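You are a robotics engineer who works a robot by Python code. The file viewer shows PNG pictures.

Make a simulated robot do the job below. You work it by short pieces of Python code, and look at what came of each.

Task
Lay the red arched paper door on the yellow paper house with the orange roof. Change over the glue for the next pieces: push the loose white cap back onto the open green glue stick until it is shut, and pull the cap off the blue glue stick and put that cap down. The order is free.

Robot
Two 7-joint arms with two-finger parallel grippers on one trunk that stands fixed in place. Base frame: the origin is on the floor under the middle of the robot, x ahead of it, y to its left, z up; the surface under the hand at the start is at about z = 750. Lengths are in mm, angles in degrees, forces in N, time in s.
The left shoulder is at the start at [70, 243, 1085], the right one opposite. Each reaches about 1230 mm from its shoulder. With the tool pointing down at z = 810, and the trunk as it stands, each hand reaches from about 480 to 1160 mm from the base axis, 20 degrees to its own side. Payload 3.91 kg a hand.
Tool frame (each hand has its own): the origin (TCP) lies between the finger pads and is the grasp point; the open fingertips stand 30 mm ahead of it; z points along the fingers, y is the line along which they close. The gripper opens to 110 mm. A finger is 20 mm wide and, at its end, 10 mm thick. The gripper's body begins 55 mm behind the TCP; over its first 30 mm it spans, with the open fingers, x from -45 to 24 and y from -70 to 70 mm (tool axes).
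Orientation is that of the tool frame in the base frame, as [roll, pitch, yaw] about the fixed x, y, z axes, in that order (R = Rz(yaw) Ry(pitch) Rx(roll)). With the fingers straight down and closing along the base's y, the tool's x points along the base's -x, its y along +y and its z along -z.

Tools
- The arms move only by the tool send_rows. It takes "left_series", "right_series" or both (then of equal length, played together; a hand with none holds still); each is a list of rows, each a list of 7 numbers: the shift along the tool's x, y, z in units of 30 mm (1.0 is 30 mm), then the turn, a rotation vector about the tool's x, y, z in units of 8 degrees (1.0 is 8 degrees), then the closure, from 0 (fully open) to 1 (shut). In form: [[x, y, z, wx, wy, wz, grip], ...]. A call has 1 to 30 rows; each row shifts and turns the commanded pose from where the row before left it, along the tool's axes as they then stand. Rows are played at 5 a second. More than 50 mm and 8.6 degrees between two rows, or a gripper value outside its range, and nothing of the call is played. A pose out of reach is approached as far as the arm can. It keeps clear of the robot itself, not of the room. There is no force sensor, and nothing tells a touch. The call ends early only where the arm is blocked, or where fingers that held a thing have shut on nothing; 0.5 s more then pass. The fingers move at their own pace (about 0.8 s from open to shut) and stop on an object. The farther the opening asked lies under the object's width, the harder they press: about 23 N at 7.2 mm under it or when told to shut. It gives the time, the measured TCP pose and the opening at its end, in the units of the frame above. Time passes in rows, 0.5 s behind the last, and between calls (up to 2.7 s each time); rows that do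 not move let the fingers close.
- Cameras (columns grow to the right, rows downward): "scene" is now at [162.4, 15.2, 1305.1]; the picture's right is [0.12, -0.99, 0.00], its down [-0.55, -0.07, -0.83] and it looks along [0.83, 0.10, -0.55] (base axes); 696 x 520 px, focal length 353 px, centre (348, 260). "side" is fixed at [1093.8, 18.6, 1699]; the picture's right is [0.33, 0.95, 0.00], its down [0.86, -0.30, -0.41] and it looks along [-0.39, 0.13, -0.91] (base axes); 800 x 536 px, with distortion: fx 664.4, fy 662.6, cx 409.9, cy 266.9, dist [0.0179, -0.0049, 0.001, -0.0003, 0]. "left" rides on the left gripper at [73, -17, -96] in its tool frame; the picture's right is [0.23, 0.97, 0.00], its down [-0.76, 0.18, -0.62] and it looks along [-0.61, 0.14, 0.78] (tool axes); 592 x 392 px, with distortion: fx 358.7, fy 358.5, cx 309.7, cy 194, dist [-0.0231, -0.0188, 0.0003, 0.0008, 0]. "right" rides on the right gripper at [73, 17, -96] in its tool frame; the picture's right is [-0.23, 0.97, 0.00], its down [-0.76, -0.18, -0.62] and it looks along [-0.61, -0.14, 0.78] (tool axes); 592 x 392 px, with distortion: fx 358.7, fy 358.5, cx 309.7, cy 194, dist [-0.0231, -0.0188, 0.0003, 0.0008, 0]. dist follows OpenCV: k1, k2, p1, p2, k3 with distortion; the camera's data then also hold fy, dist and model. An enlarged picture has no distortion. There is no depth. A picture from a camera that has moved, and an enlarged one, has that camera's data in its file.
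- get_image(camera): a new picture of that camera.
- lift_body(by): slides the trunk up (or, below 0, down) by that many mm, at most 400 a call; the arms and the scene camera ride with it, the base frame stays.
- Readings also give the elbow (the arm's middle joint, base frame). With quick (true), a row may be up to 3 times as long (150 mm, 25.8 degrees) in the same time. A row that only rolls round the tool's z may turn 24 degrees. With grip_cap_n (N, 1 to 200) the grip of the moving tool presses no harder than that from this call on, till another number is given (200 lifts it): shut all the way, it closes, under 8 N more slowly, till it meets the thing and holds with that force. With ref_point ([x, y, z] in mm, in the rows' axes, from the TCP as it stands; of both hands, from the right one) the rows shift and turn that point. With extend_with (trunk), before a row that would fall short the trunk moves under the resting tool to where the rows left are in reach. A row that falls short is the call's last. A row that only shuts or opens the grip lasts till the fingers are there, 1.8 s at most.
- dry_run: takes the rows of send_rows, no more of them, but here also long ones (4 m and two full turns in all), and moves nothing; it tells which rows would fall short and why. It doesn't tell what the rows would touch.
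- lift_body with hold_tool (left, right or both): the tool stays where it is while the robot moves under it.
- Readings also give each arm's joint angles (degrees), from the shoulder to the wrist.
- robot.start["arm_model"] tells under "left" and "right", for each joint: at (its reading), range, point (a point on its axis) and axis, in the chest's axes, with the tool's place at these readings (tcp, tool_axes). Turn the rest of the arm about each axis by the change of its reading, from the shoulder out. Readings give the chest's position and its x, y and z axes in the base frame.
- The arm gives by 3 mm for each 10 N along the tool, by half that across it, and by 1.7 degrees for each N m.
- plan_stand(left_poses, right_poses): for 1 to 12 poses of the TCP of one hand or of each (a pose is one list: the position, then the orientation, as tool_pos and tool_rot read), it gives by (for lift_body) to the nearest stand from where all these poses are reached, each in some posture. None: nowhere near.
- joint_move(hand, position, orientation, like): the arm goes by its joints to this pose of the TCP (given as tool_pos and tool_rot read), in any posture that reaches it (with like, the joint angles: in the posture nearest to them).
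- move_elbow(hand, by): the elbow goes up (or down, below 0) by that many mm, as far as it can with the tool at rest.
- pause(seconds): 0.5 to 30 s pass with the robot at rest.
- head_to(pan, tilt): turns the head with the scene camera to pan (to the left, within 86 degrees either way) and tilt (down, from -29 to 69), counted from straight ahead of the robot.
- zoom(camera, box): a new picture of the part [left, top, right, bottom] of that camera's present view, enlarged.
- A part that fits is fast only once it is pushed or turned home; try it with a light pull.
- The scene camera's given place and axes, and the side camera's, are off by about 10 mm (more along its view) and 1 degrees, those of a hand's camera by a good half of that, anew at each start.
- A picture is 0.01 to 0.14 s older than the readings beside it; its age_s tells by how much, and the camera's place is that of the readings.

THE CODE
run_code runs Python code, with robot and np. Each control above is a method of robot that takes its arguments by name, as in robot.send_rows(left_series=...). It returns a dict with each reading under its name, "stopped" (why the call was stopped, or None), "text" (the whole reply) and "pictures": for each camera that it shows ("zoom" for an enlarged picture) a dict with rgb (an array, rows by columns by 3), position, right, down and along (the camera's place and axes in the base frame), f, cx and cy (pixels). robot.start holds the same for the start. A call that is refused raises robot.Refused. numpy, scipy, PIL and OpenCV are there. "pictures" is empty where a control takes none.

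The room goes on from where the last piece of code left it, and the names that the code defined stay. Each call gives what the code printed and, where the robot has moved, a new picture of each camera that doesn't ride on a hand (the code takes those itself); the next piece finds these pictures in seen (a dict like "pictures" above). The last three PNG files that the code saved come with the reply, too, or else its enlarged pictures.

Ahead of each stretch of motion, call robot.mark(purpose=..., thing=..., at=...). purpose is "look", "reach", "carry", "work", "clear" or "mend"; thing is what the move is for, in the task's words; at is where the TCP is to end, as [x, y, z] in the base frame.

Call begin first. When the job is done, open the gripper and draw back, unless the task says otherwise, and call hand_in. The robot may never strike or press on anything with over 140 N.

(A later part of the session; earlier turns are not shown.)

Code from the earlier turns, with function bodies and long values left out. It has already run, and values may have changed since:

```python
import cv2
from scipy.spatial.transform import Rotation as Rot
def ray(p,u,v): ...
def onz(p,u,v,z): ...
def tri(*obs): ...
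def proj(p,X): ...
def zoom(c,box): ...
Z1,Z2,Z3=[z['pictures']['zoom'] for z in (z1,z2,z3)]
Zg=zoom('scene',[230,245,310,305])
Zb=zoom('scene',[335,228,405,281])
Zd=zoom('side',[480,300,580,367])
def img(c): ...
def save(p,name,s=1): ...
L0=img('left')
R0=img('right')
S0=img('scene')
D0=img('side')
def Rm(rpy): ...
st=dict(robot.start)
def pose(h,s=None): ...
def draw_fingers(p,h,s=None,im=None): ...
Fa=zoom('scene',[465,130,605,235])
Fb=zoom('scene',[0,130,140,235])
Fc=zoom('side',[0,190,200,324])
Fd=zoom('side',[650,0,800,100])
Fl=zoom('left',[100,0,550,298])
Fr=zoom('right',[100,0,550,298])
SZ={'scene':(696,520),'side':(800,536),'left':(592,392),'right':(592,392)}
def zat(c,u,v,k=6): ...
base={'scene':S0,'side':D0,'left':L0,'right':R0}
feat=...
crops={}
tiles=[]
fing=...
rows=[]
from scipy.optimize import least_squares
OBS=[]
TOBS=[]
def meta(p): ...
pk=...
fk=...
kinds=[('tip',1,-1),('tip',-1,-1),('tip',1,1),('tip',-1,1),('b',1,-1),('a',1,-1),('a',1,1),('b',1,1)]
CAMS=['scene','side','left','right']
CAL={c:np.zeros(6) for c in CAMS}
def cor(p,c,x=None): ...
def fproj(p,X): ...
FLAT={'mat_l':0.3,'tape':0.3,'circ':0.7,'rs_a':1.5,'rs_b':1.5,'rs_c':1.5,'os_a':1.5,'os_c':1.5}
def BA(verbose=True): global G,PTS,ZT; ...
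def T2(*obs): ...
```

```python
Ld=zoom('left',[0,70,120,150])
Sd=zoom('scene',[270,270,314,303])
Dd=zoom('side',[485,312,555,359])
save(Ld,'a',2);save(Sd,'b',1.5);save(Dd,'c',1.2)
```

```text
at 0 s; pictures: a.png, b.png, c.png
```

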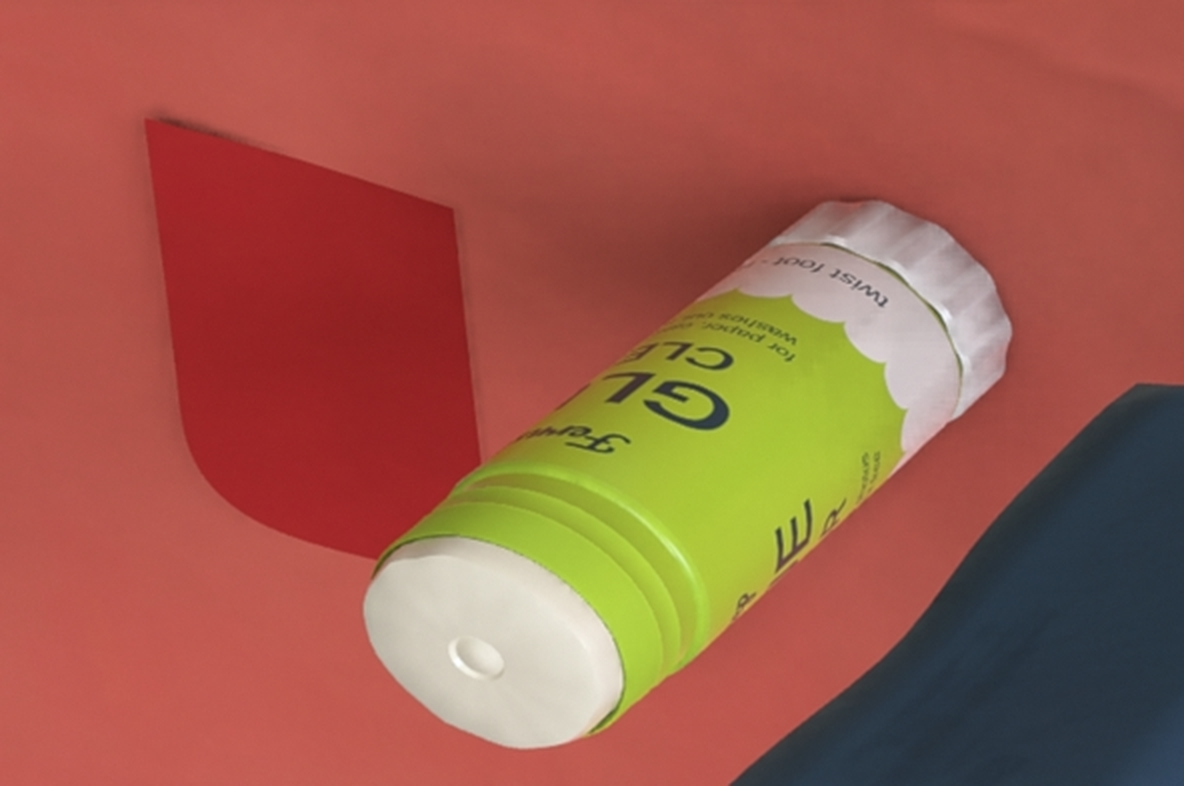

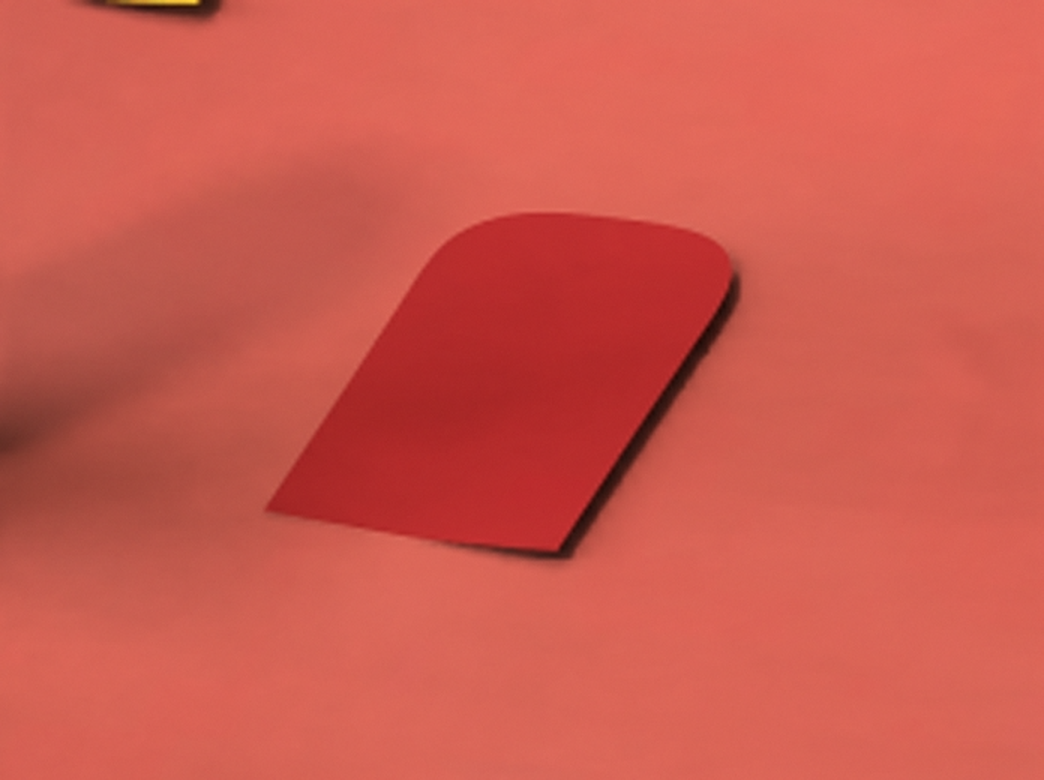

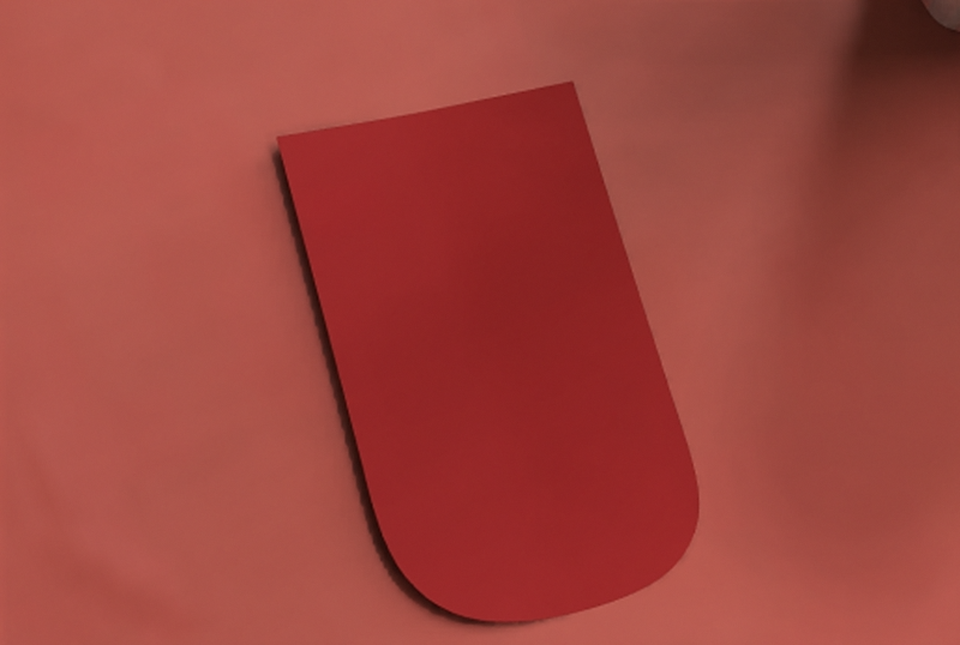

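```python
print(T2((Ld,'left',454/2,209/2),(Sd,'scene',265/1.5,510/1.5),(Dd,'side',573/1.2,81/1.2)))
print(T2((Ld,'left',145/2,119/2),(Sd,'scene',557/1.5,551/1.5),(Dd,'side',277/1.2,136/1.2)))
c=cor(Dd,'side')
for u,v,z in [(573,81,750.6),(690,450,750.6),(697,530,750.6),(650,588,750.6),(575,614,750.6),(480,621,751),(410,585,752),(372,505,752.4),(277,136,752.4)]: print('door',onz(c,u/1.2,v/1.2,z))
c=cor(Z2,'side')
for u,v,z in [(378,308,753),(520,280,750.6),(556,388,750.6),(409,403,753),(510,475,751),(529,502,751)]: print('house',onz(c,u,v,z))
def circ(p,cam,C,r,im,col=(0,0,255),ax=None):
    t=np.linspace(0,2*np.pi,60);q=np.stack([r*np.cos(t),r*np.sin(t),0*t],1)
    if ax is not None: q=q@ax.T
    uv=proj(cor(p,cam),np.array(C)+q)
    cv2.polylines(im,[np.round(uv*16).astype(np.int32)],True,col,1,cv2.LINE_AA,4)
GX,BX,CX=np.array([834.9,343.0]),np.array([943.9,120.1]),np.array([1000.5,35.1])
a=Zg['rgb'].copy();b=Zb['rgb'].copy()
for z,r in[(750.3,13.3),(763,13.3),(826,13.3),(839,12),(842.5,11)]: circ(Zg,'scene',[*GX,z],r,a)
for z,r in[(750.3,13.6),(763,13.3),(824.5,14),(851.2,14)]: circ(Zb,'scene',[*BX,z],r,b)
for z,r in[(750.3,14),(777.1,14)]: circ(Zb,'scene',[*CX,z],r,b)
save(a[60:460,120:400],'a',2.5);save(b[60:480,100:600],'b',2)
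```

```text
(array([835.09, 290.53, 750.6 ]), [0.2, 0.2, 0.1])
(array([830.52, 257.29, 752.1 ]), [0.2, 0.2, 0.2])
door [834.95 290.61 750.6 ]
door [877.67 285.62 750.6 ]
door [886.08 282.71 750.6 ]
door [890.27 275.4  750.6 ]
door [890.22 266.73 750.6 ]
door [887.62 256.81 751.  ]
door [881.7  251.12 752.  ]
door [872.29 250.68 752.4 ]
door [830.45 257.3  752.4 ]
house [921.32 324.13 753.  ]
house [931.34 396.15 750.6 ]
house [985.13 388.07 750.6 ]
house [968.5  318.15 753.  ]
house [1015.    348.59  751.  ]
house [1029.23  351.26  751.  ]
at 0 s; pictures: a.png, b.png
```

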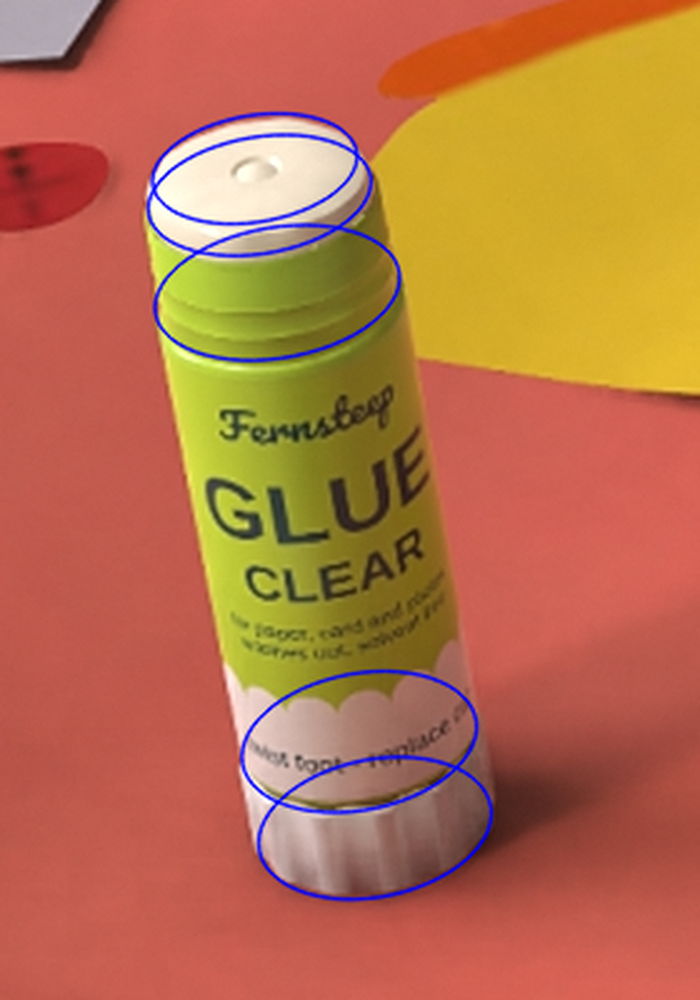

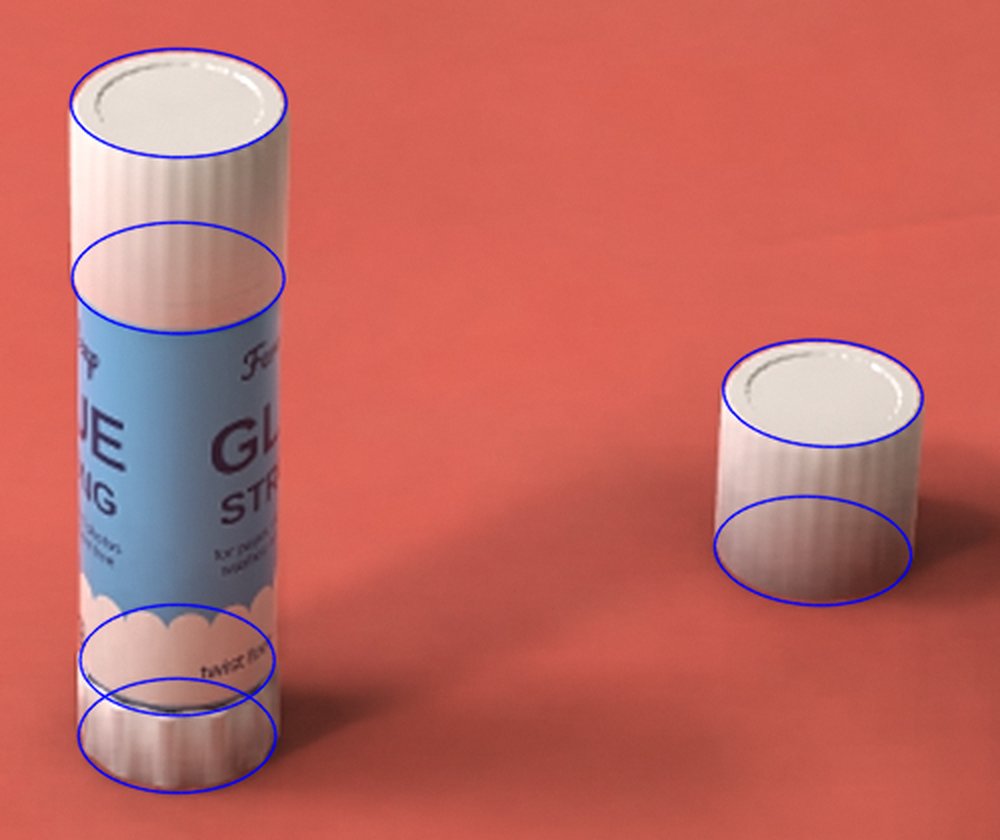

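```python
from scipy.special import comb
def Rdown(yaw): return Rot.from_euler('z',yaw,degrees=True).as_matrix()@np.diag([-1.,1,-1])
def Rside(az,th): return Rot.from_euler('z',az,degrees=True).as_matrix()@Rot.from_euler('y',-(90-th),degrees=True).as_matrix()@np.diag([-1.,1,-1])
gw=lambda w: float(np.clip(1-w/110,0,1))
CMD={h:[*pose(h),0.0] for h in('left','right')}
def ease(t): return t-np.sin(2*np.pi*t)/(2*np.pi)*0.8
def curve(start,ctrl,R1=None,g1=None,n=10,rs=(0,1),gs=(0,1)):
    P0,R0_,g0=start;R1=R0_ if R1 is None else R1;g1=g0 if g1 is None else g1
    C=np.array([P0]+[np.array(c,float) for c in ctrl]);m=len(C)-1
    t=np.linspace(0,1,400);B=sum(comb(m,i)*np.outer(t**i*(1-t)**(m-i),C[i]) for i in range(m+1))
    s=np.r_[0,np.cumsum(np.linalg.norm(np.diff(B,axis=0),axis=1))];s=s/s[-1] if s[-1]>1e-6 else t
    rv=Rot.from_matrix(R0_.T@R1).as_rotvec();out=[]
    for k in range(1,n+1):
        e=ease(k/n);p=np.array([np.interp(e,s,B[:,j]) for j in range(3)])
        a=ease(np.clip((k/n-rs[0])/(rs[1]-rs[0]),0,1));b=np.clip((k/n-gs[0])/(gs[1]-gs[0]),0,1)
        out.append([p,R0_@Rot.from_rotvec(rv*a).as_matrix(),g0+(g1-g0)*b])
    return out
def rows(start,path):
    P,R,_=start;o=[]
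    for p,r,g in path:
        o.append([*map(float,R.T@(p-P)/30),*map(float,Rot.from_matrix(R.T@r).as_rotvec(degrees=True)/8),float(g)]);P,R=p,r
    return o
def show(r):
    print('t',r['time'],'stopped',r['stopped'])
    for h in('left','right'):
        P,R=pose(h,r);print(h,P,r[h+'_tool_rot'],'w',r[h+'_width'],'err',P-CMD[h][0],Rot.from_matrix(R@CMD[h][1].T).as_rotvec(degrees=True),r[h+'_joint angles'],r[h+'_elbow'])
def play(left=None,right=None,**kw):
    global st
    a={h+'_series':rows(CMD[h],p) for h,p in(('left',left),('right',right)) if p}
    r=robot.send_rows(**a,**kw);st=r
    for h,p in(('left',left),('right',right)):
        if p: CMD[h]=[p[-1][0].copy(),p[-1][1].copy(),p[-1][2]]
    show(r)
    if r['stopped']: print(r['text'])
    return r
def dry(left=None,right=None):
    a={h+'_series':rows(CMD[h],p) for h,p in(('left',left),('right',right)) if p}
    for k,v in a.items():
        v=np.array(v);print(k,len(v),'max step',np.linalg.norm(v[:,:3],axis=1).max()*30,np.linalg.norm(v[:,3:6],axis=1).max()*8)
    r=robot.dry_run(**a);print(r['text']);return r
DY=-7.8;da=np.array([np.cos(np.radians(DY)),np.sin(np.radians(DY))])
DG=np.array([832.8,273.9])+30*da;print(DG)
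p1=curve(CMD['left'],[[770,380,1030],[*DG,1000],[*DG,930],[*DG,815]],Rdown(DY),gw(48),n=18,rs=(0,.7),gs=(0,.6))
for p in p1: print(p[0],np.linalg.norm(p[0][:2]-GX))
dry(left=p1)
print(Rside(70,35))
L=[[np.array(p,float),Rdown(y),0.5] for p,y in [([*DG,780],DY),([*DG,880],DY),([958,356,782],DY),([958,356,920],DY),([*BX,920],-60),([*BX,860],-60),([*BX,920],-60)]]
Rr=curve(CMD['right'],[[*(BX-15*np.array([np.cos(1.22),np.sin(1.22)])),805]],Rside(70,35),n=7)
r=dry(left=L,right=Rr);print({k:v for k,v in r.items() if k not in('text','pictures')})
```

```text
[862.52 269.83]
[ 683.75  569.84 1039.52] 272.5828357920909
[ 687.3   562.14 1039.1 ] 264.213593096685
[ 692.97  550.09 1038.38] 251.0605887850732
[ 701.6   532.23 1037.15] 231.4697238144179
[ 713.79  507.88 1035.12] 204.5821508144769
[ 729.83  477.24 1031.86] 170.4680607321298
[ 749.63  441.39 1026.73] 130.19524507100385
[ 772.58  402.18 1018.74] 85.94486396542774
[ 797.47  362.21 1006.36] 42.06947696253226
[822.19 324.95 987.23] 22.070680228558206
[842.99 295.51 958.8 ] 48.17689409595393
[855.49 278.76 923.47] 67.45622834471557
[860.51 272.32 889.77] 75.17520395480507
[862.05 270.4  862.59] 77.50694317295728
[862.43 269.93 842.72] 78.08169392755211
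[862.51 269.84 829.39] 78.19420826790449
[862.52 269.83 820.9 ] 78.21046539887259
[862.52 269.83 815.  ] 78.21165217161203
left_series 18 max step 48.68871142093134 1.1068256907448952
every row is in reach
[[-0.2  -0.94  0.28]
 [-0.54  0.34  0.77]
 [-0.82  0.   -0.57]]
left_series 7 max step 439.9878907292254 52.19999999999999
right_series 7 max step 111.43192298999737 21.99506542065483
every row is in reach
{'stopped': None, 'every row is in reach': ''}
at 0 s; pictures: scene, side
```

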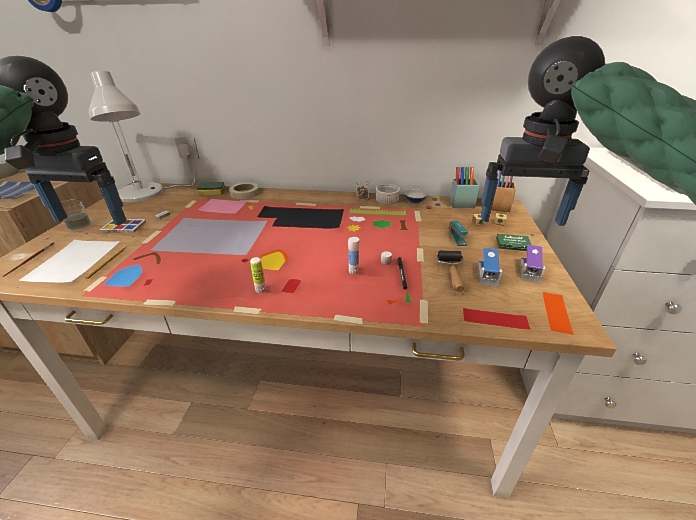

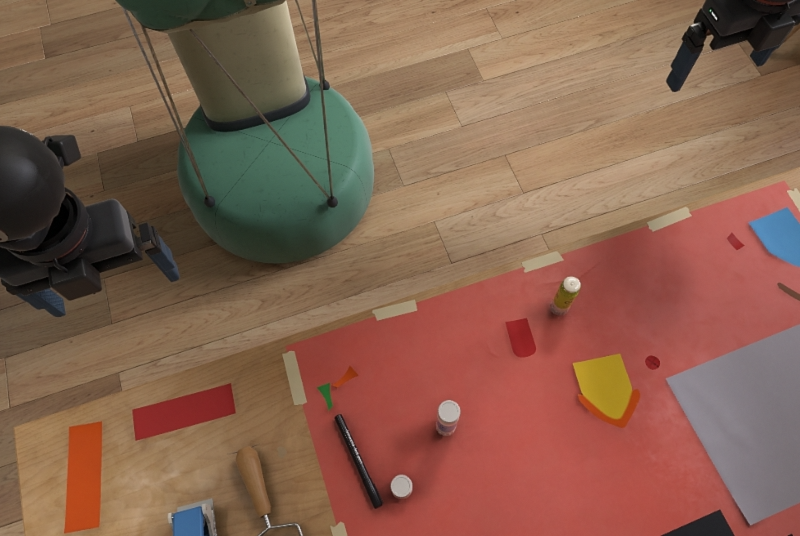

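```python
robot.mark(purpose='reach',thing='red arched paper door',at=[*map(float,DG),780.0])
p1=curve(CMD['left'],[[770,380,1030],[*DG,1000],[*DG,930],[*DG,803]],Rdown(DY),gw(46),n=19,rs=(0,.7),gs=(0,.6))
r=play(left=p1)
L1=img('left');st1=st
P,R=pose('left');print(R.T@(L1['position']-P), st['chest position'],st['chest axes'])
L1z=zoom('left',[170,30,470,229]);S1=img('scene');print(meta(S1))
S1z=zoom('scene',[230,205,350,305])
save(L1,'a',2);save(L1z,'b',2);save(S1z,'c',1.5)
```

```text
t 5.0 stopped None
left [859.3 269.7 805.6] [-179.9, 0.1, 172.2] w 45.0 err [-3.22 -0.13  2.6 ] [-0.11 -0.09 -0.  ] [75.5, 44.4, -77.2, 90.7, 79.3, -92.1, 37.0] [469.5, 594.5, 988.4]
right [ 734.9 -189.5 1058.4] [-179.8, 0.0, -180.0] w 110.0 err [-0.3 -0.2 -1.2] [-0.   0.1  0. ] [81.5, 41.8, -59.4, 107.3, 90.7, -115.5, 63.9] [492.4, -579.6, 1040.1]
[ 71.2  -18.52 -96.09] [12.0, -0.1, 1083.3] [[0.9999, 0.0, -0.0105], [0.0, 1.0, -0.0004], [0.0105, 0.0004, 0.9999]]
{'position': array([ 164.6,   12.9, 1304.2]), 'right': array([ 0.12, -0.99, -0.  ]), 'down': array([-0.55, -0.07, -0.83]), 'along': array([ 0.83,  0.1 , -0.55]), 'f': 353.0, 'cx': 348.0, 'cy': 260.0, 'age_s': 0.037}
at 5 s; pictures: scene, side, a.png, b.png, c.png
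```

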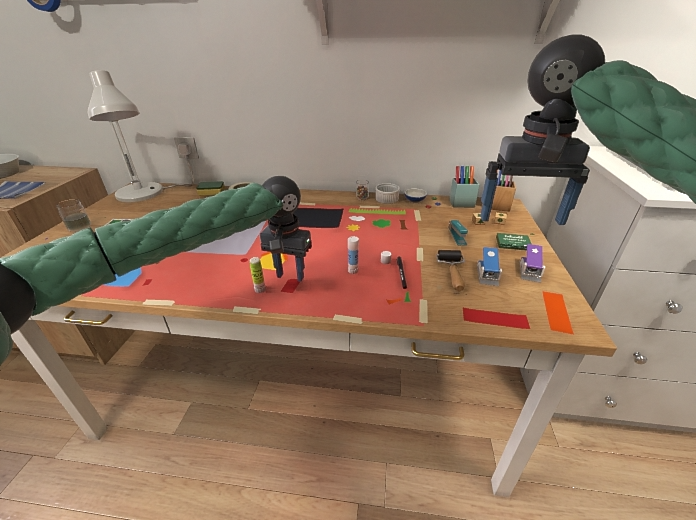

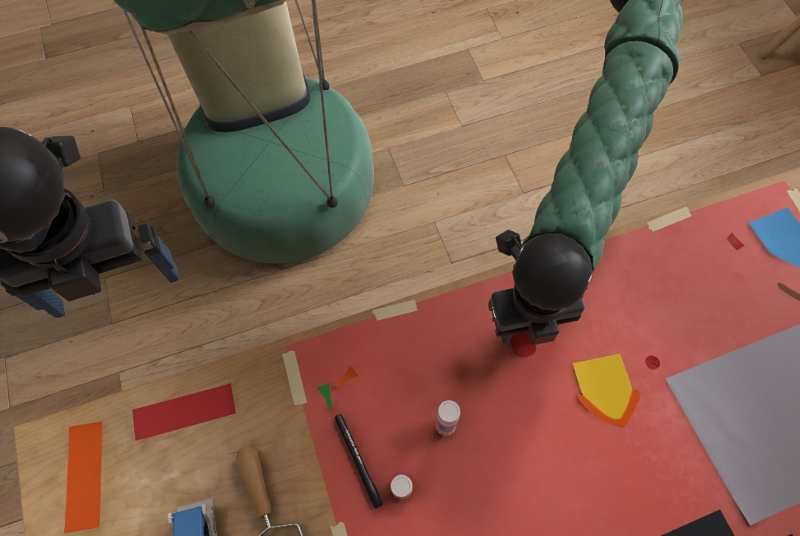

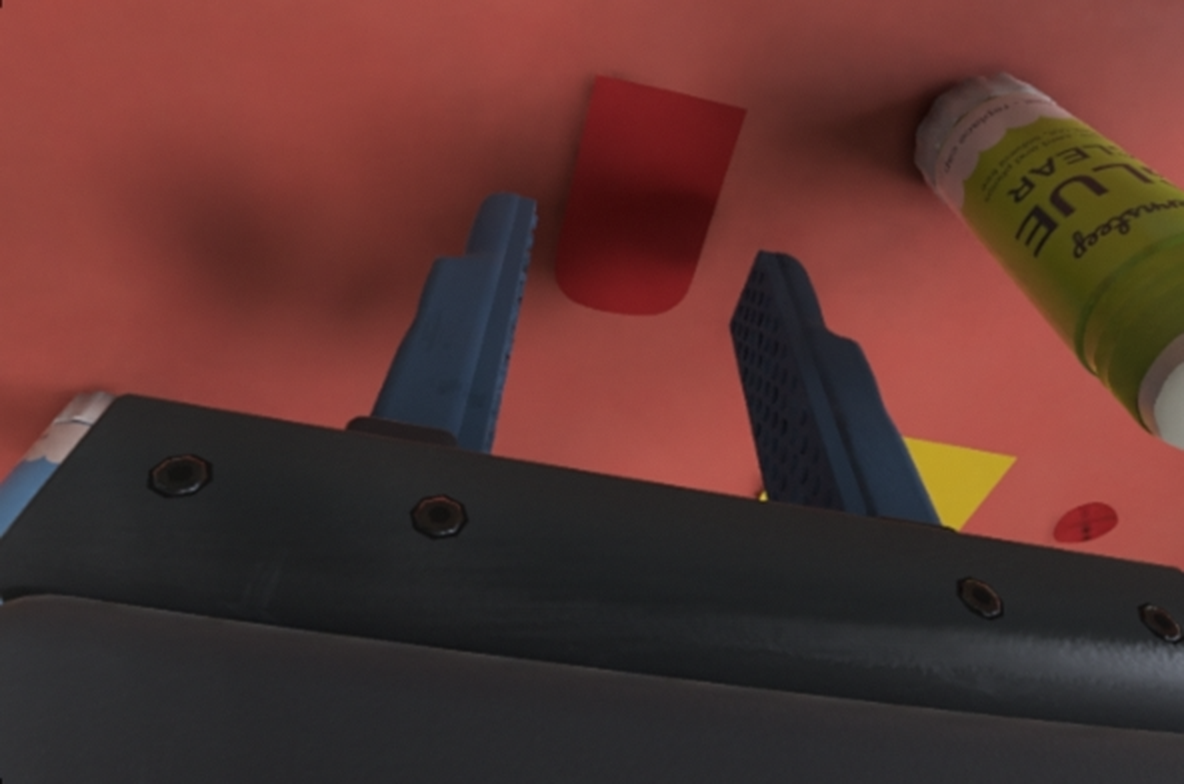

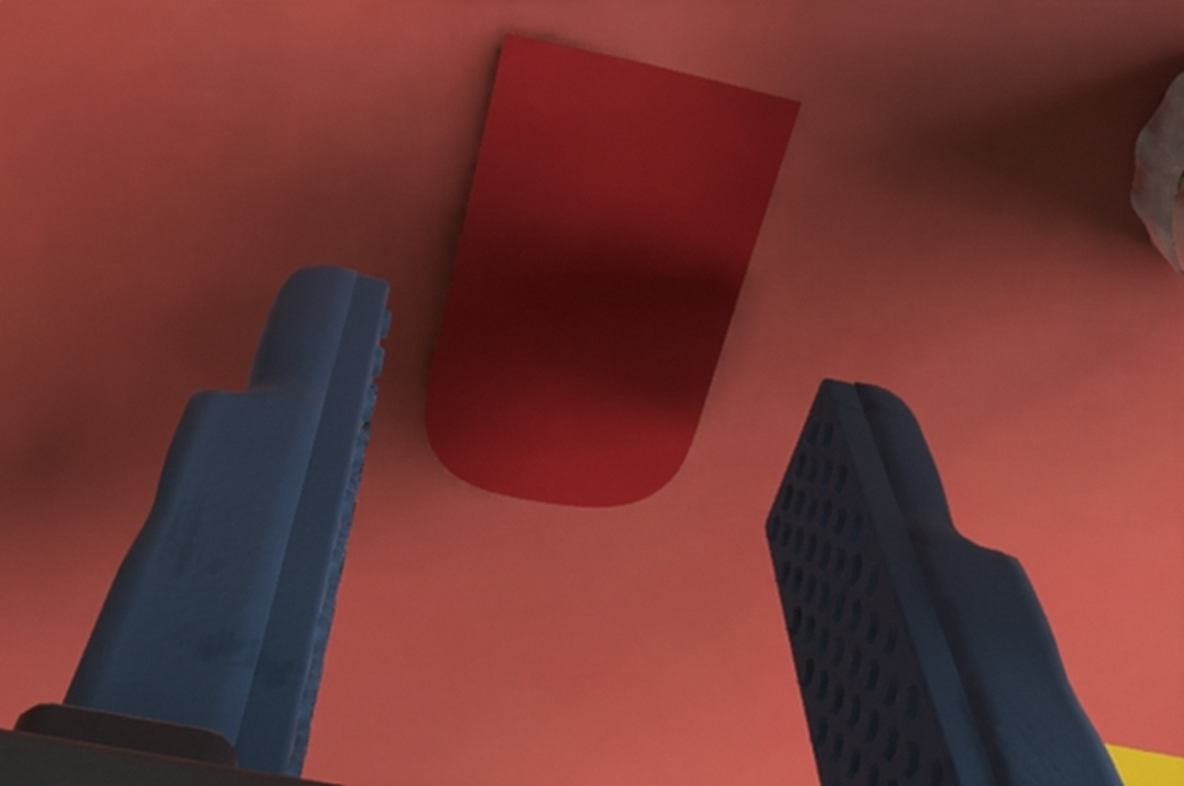

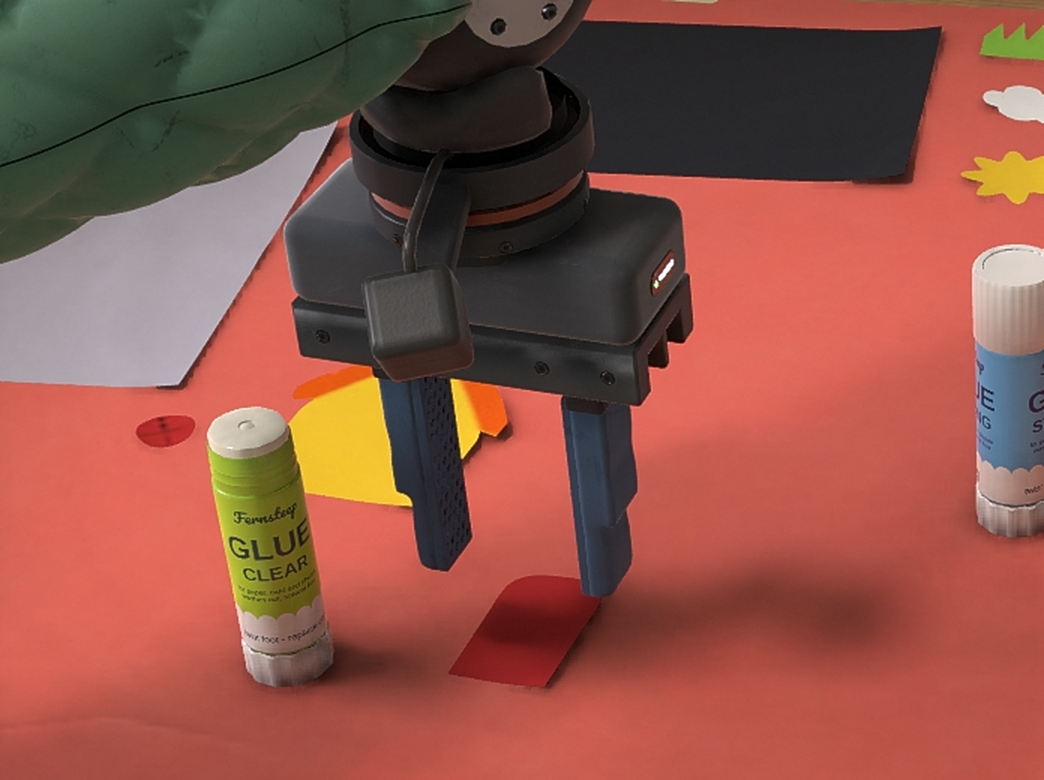

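```python
D1z=zoom('side',[475,280,605,367])
S1y=zoom('scene',[245,235,325,298])
a=(255*(D1z['rgb']/255.)**0.6).astype(np.uint8);b=(255*(S1y['rgb']/255.)**0.7).astype(np.uint8)
save(a,'a',1.5);save(b,'b',2)
print(meta(L1));print(meta(img('left')));print(meta(img('right')),meta(R0))
```

```text
{'position': array([786.1, 261.2, 901.6]), 'right': array([-0.09,  1.  , -0.  ]), 'down': array([0.78, 0.07, 0.62]), 'along': array([ 0.62,  0.06, -0.78]), 'f': 358.7, 'cx': 309.7, 'cy': 194.0, 'fy': 358.5, 'dist': array([-0.02, -0.02,  0.  ,  0.  ,  0.  ]), 'model': 'radial', 'age_s': 0.031}
{'position': array([786.1, 261.2, 901.6]), 'right': array([-0.09,  1.  , -0.  ]), 'down': array([0.78, 0.07, 0.62]), 'along': array([ 0.62,  0.06, -0.78]), 'f': 358.7, 'cx': 309.7, 'cy': 194.0, 'fy': 358.5, 'dist': array([-0.02, -0.02,  0.  ,  0.  ,  0.  ]), 'model': 'radial', 'age_s': 0.031}
{'position': array([ 662.4, -172.6, 1153. ]), 'right': array([ 0.23,  0.97, -0.  ]), 'down': array([ 0.76, -0.18,  0.62]), 'along': array([ 0.61, -0.14, -0.78]), 'f': 358.7, 'cx': 309.7, 'cy': 194.0, 'fy': 358.5, 'dist': array([-0.02, -0.02,  0.  ,  0.  ,  0.  ]), 'model': 'radial', 'age_s': 0.029} {'position': array([ 661.7, -172.4, 1153.1]), 'right': array([ 0.23,  0.97, -0.  ]), 'down': array([ 0.76, -0.18,  0.62]), 'along': array([ 0.61, -0.14, -0.78]), 'f': 358.7, 'cx': 309.7, 'cy': 194.0, 'fy': 358.5, 'dist': array([-0.02, -0.02,  0.  ,  0.  ,  0.  ]), 'model': 'radial', 'age_s': 0.025}
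at 5 s; pictures: a.png, b.png
```

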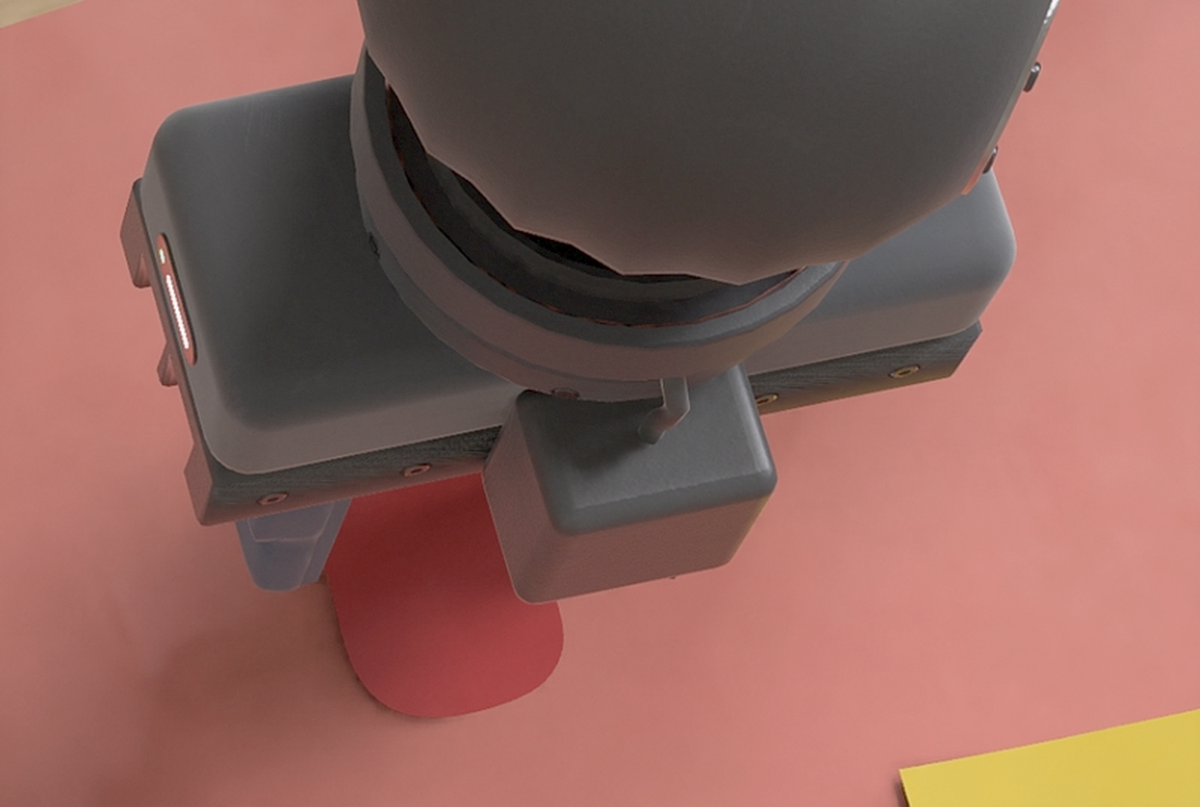

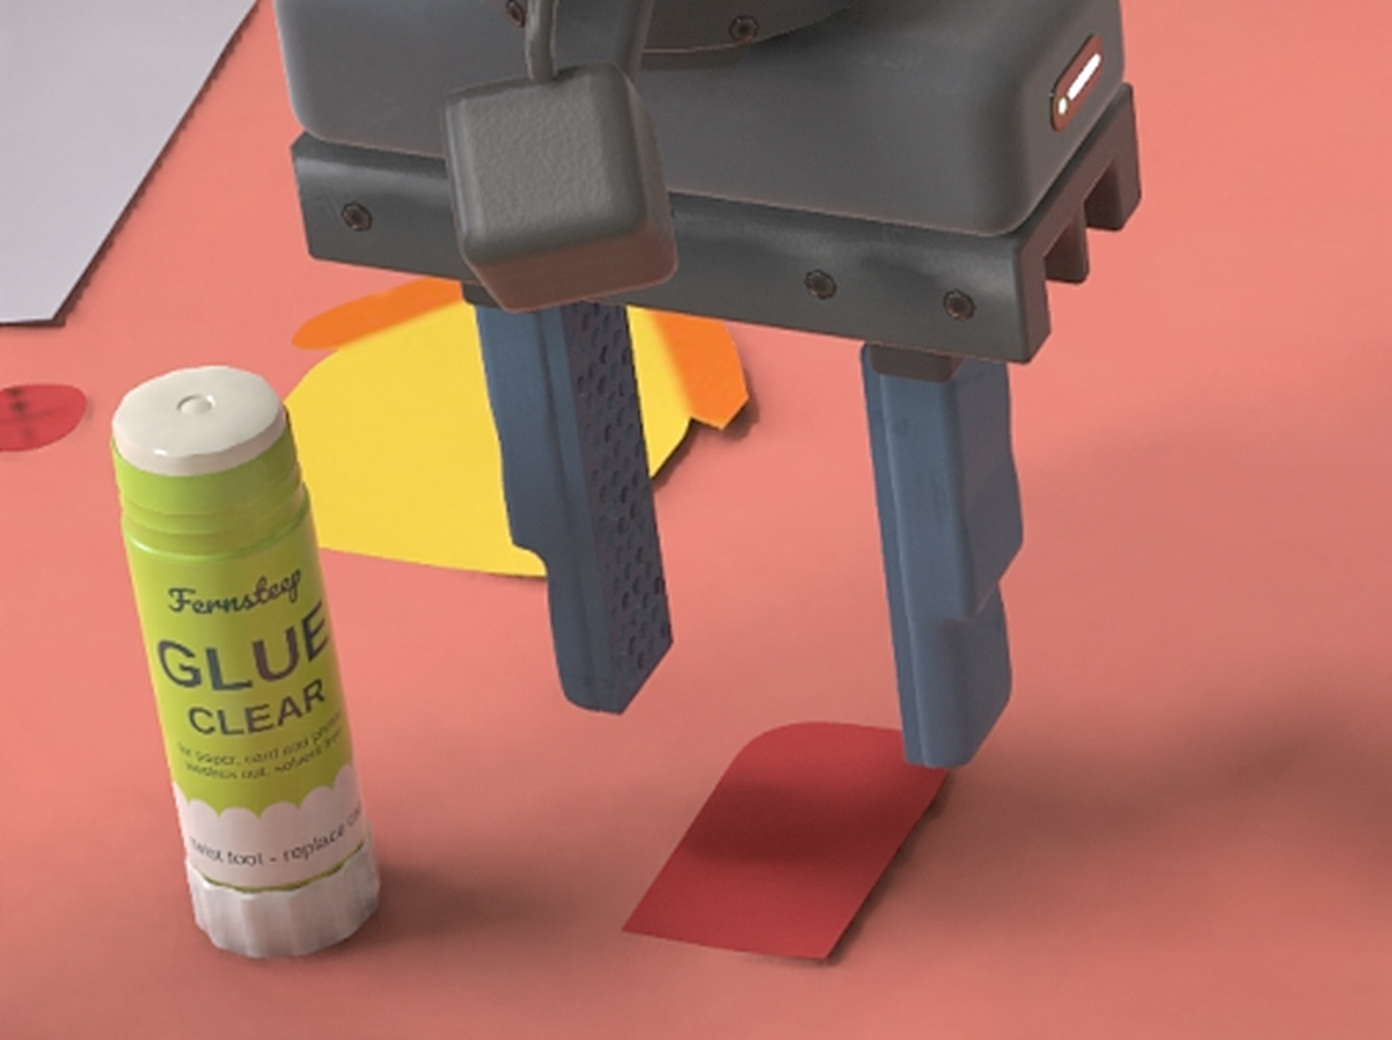

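```python
O2=[(0,)+o for o in OBS]   # (t,pic,cam,u,v,name,sig)
T2O=[]                     # (t,pic,cam,u,v,kind,hand,sig)
for p,c,u,v,k,T,R,w,s in TOBS: T2O.append((0,p,c,u,v,k,'left' if T[1]>0 else 'right',s))
SN={(0,'left'):(dict(robot.start),meta(L0)),(0,'right'):(dict(robot.start),meta(R0)),(1,'left'):(st1,meta(L1))}
def add(t,p,c,sc,l,sig=1.5):
    for n,u,v in l: O2.append((t,meta(p),c,u/sc,v/sc,n,sig))
def addT(t,p,c,h,sc,l,sig=1.5):
    for k,u,v in l: T2O.append((t,meta(p),c,u/sc,v/sc,k,h,sig))
add(0,Ld,'left',2,[('dl',454,209),('dr',145,119),('gtop',476,657)],2)
add(0,Sd,'scene',1.5,[('dl',265,510),('dr',557,551)],3)
add(0,Dd,'side',1.2,[('dl',573,81),('dr',277,136)],3)
add(0,Z2,'side',1,[('hl',520,280),('hr',378,308),('gtop',377,70)],1)
add(0,Zg,'scene',1,[('hr',419,218),('gtop',222,127)],2)
add(0,Zb,'scene',1,[('btop',189,111),('ctop',511,256)],2)
add(0,Z3,'side',1,[('btop',531,119),('ctop',347,405)],1)
add(1,L1z,'left',2,[('dl',801,101),('dr',505,33)],1)
add(1,L1,'left',2,[('hl',1017,458),('circ',1086,527)],0.7)
add(1,S1y,'scene',2,[('dl',622,930),('dr',826,957),('gtop',196,404),('grey',53,319)],1.5)
add(1,S1z,'scene',1.5,[('btop',1016,264)],1.5)
addT(1,L1z,'left','left',2,[(('tip',1,-1),389,281),(('tip',1,1),824,377),(('tip',-1,1),765,527)],2)
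addT(1,S1y,'scene','left',2,[(('tip',1,-1),908,762),(('tip',1,1),622,715),(('tip',-1,1),674,643),(('b',1,1),356,215),(('a',1,-1),820,283),(('b',1,-1),959,303)],1.5)
addT(1,D1z,'side','left',1.5,[(('b',-1,-1),273,499),(('a',-1,-1),416,470),(('a',-1,1),763,400),(('b',-1,1),904,372)],1.5)
def camM(p): return np.stack([p['right'],p['down'],p['along']],1)
def orth(M): u,_,v=np.linalg.svd(M);return u@v
NOM={'left':(np.array([73,-17,-96.]),orth(pose('left',robot.start)[1].T@camM(L0)+pose('left',st1)[1].T@camM(L1))),'right':(np.array([73,17,-96.]),orth(pose('right',robot.start)[1].T@camM(R0)))}
rv=lambda w: cv2.Rodrigues(np.radians(np.array(w,float)))[0]
def campose_tool(h,p):
    R=orth(camM(p))@NOM[h][1].T;return p['position']-R@NOM[h][0],R
def handcam(p,h,P,R,x=None):
    q=dict(p);q['position']=P+R@NOM[h][0];q['right'],q['down'],q['along']=(R@NOM[h][1]).T
    return cor(q,h,x)
def tpt(k,w,g=None):
    g=G if g is None else g
    return np.array([k[1]*g[0],k[2]*(w/2+g[1]),g[2]] if k[0]=='tip' else [k[1]*g[3],k[2]*(g[5] if k[0]=='a' else g[6]),g[4]])
def BA2():
    global PTS,G,ZT,TP,SD
    names=sorted({o[5] for o in O2});sn=list(SN);ts=sorted({o[0] for o in O2 if o[2]=='scene'})
    X0=[tri(*[(cor(o[1],o[2]),o[3],o[4]) for o in O2 if o[5]==n])[0] for n in names]
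    x0=np.concatenate([np.concatenate([CAL[c] for c in CAMS]),G,np.zeros(7*len(sn)+6*len(ts)),np.ravel(X0)])
    def un(x):
        cal={c:x[6*i:6*i+6] for i,c in enumerate(CAMS)};g=x[24:32];i=32;tp={};d={};sd={}
        for k in sn:
            P,R=pose(k[1],SN[k][0]);d[k]=x[i:i+7];tp[k]=(P+x[i:i+3],rv(x[i+3:i+6])@R,SN[k][0][k[1]+'_width']+x[i+6]);i+=7
        for t in ts: sd[t]=x[i:i+6];i+=6
        return cal,g,tp,d,sd,dict(zip(names,x[i:].reshape(-1,3)))
    def res(x,det=False):
        cal,g,tp,d,sd,P=un(x);r=[];lab=[]
        def cam(t,p,c):
            if c=='side': return cor(p,c,cal[c])
            if c=='scene': return cor(p,c,cal[c]+sd[t])
            return handcam(p,c,*tp[(t,c)][:2],cal[c])
        for t,p,c,u,v,n,s in O2: r.append((fproj(cam(t,p,c),P[n])-[u,v])/s);lab.append((t,c,n))
        for t,p,c,u,v,k,h,s in T2O:
            T,R,w=tp[(t,h)];r.append((fproj(cam(t,p,c),T+R@tpt(k,w,g))-[u,v])/s);lab.append((t,c,h,k))
        if det: return list(zip(lab,r))
        for c in CAMS: r.append(cal[c]/(np.array([10,10,15,1,1,1])*(1 if c in('scene','side') else .6)))
        for k in sn:
            r.append(d[k]/[1,1,1,.12,.12,.12,.3]);Pc,Rc=campose_tool(k[1],SN[k][1])
            r.append((tp[k][0]-Pc)/1.0);r.append(np.degrees(cv2.Rodrigues(tp[k][1]@Rc.T)[0].ravel())/.12)
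        for t in ts: r.append(sd[t]/[.7,.7,.7,.08,.08,.08])
        r.append([(g[0]-9.5)/1,g[1]/0.7,(g[2]-30)/0.5,(g[7]-750)/5])
        r.append([(P[n][2]-g[7]-0.5*s)/s for n,s in FLAT.items()])
        return np.concatenate(r)
    s=least_squares(res,x0,loss='soft_l1')
    cal,G,TP,d,SD,PTS=un(s.x);CAL.update(cal);ZT=G[7]
    print(CAL,G,s.cost,SD)
    for k in sn: print(k,TP[k][0],d[k],'cam-derived',campose_tool(k[1],SN[k][1])[0])
    print(PTS)
    for l,r in res(s.x,True):
        if np.abs(r).max()>1.5: print(l,r)
BA2()
T,R,w=TP[(1,'left')]
for n in('dl','dr','gtop'): print(n,R.T@(PTS[n]-T))
```

```text
{'scene': array([-10.86,  -4.75,   7.05,  -0.01,  -0.84,   0.07]), 'side': array([ 3.08,  4.81,  9.92,  0.02, -0.27,  0.57]), 'left': array([-4.31,  5.61, -5.87, -0.11,  0.15, -0.07]), 'right': array([ -1.83,   6.91, -11.62,   0.44,  -0.17,  -0.5 ])} [  9.7    0.83  30.06  23.65 -64.12  25.18  45.86 749.87] 12.643580511171844 {0: array([-0.01, -0.03, -0.01, -0.  ,  0.  , -0.01]), 1: array([-0.03,  0.01,  0.02,  0.  , -0.01,  0.01])}
(0, 'left') [ 680.83  574.65 1039.41] [-0.47 -0.55 -0.39 -0.01 -0.01  0.03  0.03] cam-derived [ 680.98  574.34 1039.22]
(0, 'right') [ 735.02 -189.54 1058.34] [-0.18 -0.24 -1.26  0.02  0.02 -0.   -0.03] cam-derived [ 734.87 -189.73 1057.29]
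(1, 'left') [860.57 268.97 805.76] [ 1.27 -0.73  0.16  0.06 -0.   -0.06  0.04] cam-derived [860.82 267.92 805.65]
{'bh_a': array([804.36, 682.01, 752.46]), 'bh_b': array([800.68, 754.34, 753.11]), 'btop': array([943.02, 119.96, 850.37]), 'circ': array([960.79, 435.64, 750.22]), 'ctop': array([999.46,  35.1 , 776.22]), 'dl': array([833.85, 290.37, 750.19]), 'dr': array([829.35, 257.09, 751.74]), 'gr_a': array([830.31, -34.89, 751.47]), 'grey': array([984.89, 438.66, 752.6 ]), 'gtop': array([833.97, 342.75, 841.9 ]), 'hl': array([930.16, 395.95, 750.29]), 'hr': array([920.16, 323.98, 752.39]), 'mat_l': array([755.64, 779.49, 750.  ]), 'os_a': array([ 767.1 , -374.98,  750.81]), 'os_c': array([ 912.6 , -354.89,  750.76]), 'rs_a': array([ 772.59, -288.05,  750.93]), 'rs_b': array([ 782.36, -148.73,  750.85]), 'rs_c': array([ 827.21, -151.76,  750.94]), 'tape': array([765.71, 382.42, 750.  ])}
dl [29.48 17.58 55.51]
dr [ 29.39 -15.99  53.98]
gtop [ 36.38  69.43 -36.24]
at 5 s; pictures: none, as the robot has not moved
```

```python
GX,BX,CX=PTS['gtop'][:2].copy(),PTS['btop'][:2].copy(),PTS['ctop'][:2].copy()
CMD['left'][0]=TP[(1,'left')][0].copy()
DG=(PTS['dl']+PTS['dr'])[:2]/2+30.5*da;print(DG)
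p=curve(CMD['left'],[[*DG,792],[*DG,779.6]],n=6)
r=play(left=p)
L2=zoom('left',[170,30,470,229]);S2=zoom('scene',[245,245,325,305]);st2=st
r=play(left=[[*CMD['left'][:2],gw(31)]],grip_cap_n=5)
L3=zoom('left',[170,30,470,229]);S3=zoom('scene',[245,245,325,305]);st3=st
gam=lambda p,g=.7:(255*((p['rgb'] if isinstance(p,dict) else p)/255.)**g).astype(np.uint8)
save(np.hstack([gam(L2),gam(L3)]),'a',1.5);save(np.hstack([gam(S2),gam(S3)]),'b',1.3)
```

```text
[861.82 269.59]
t 6.4 stopped None
left [863.2 269.7 780.6] [-180.0, 0.2, 172.2] w 45.0 err [1.38 0.11 1.  ] [-0.03 -0.2  -0.  ] [73.9, 44.1, -77.5, 89.8, 78.0, -90.6, 36.5] [472.4, 594.0, 977.2]
right [ 734.5 -189.6 1058.7] [-179.8, 0.0, -180.0] w 110.0 err [-0.7 -0.3 -0.9] [-0.   0.1  0. ] [81.5, 41.8, -59.4, 107.3, 90.7, -115.5, 63.9] [492.4, -579.6, 1040.1]
t 7.7 stopped None
left [863.  269.8 780.6] [-180.0, 0.0, 172.1] w 29.8 err [1.18 0.21 1.  ] [-0.   0.  -0.1] [73.9, 44.0, -77.5, 89.7, 78.1, -90.7, 36.5] [468.7, 592.2, 974.2]
right [ 734.8 -189.7 1058.4] [-179.8, 0.0, -180.0] w 110.0 err [-0.4 -0.4 -1.2] [-0.   0.1  0. ] [81.5, 41.7, -59.4, 107.3, 90.6, -115.5, 63.8] [492.4, -579.6, 1040.1]
at 8 s; pictures: scene, side, a.png, b.png
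```

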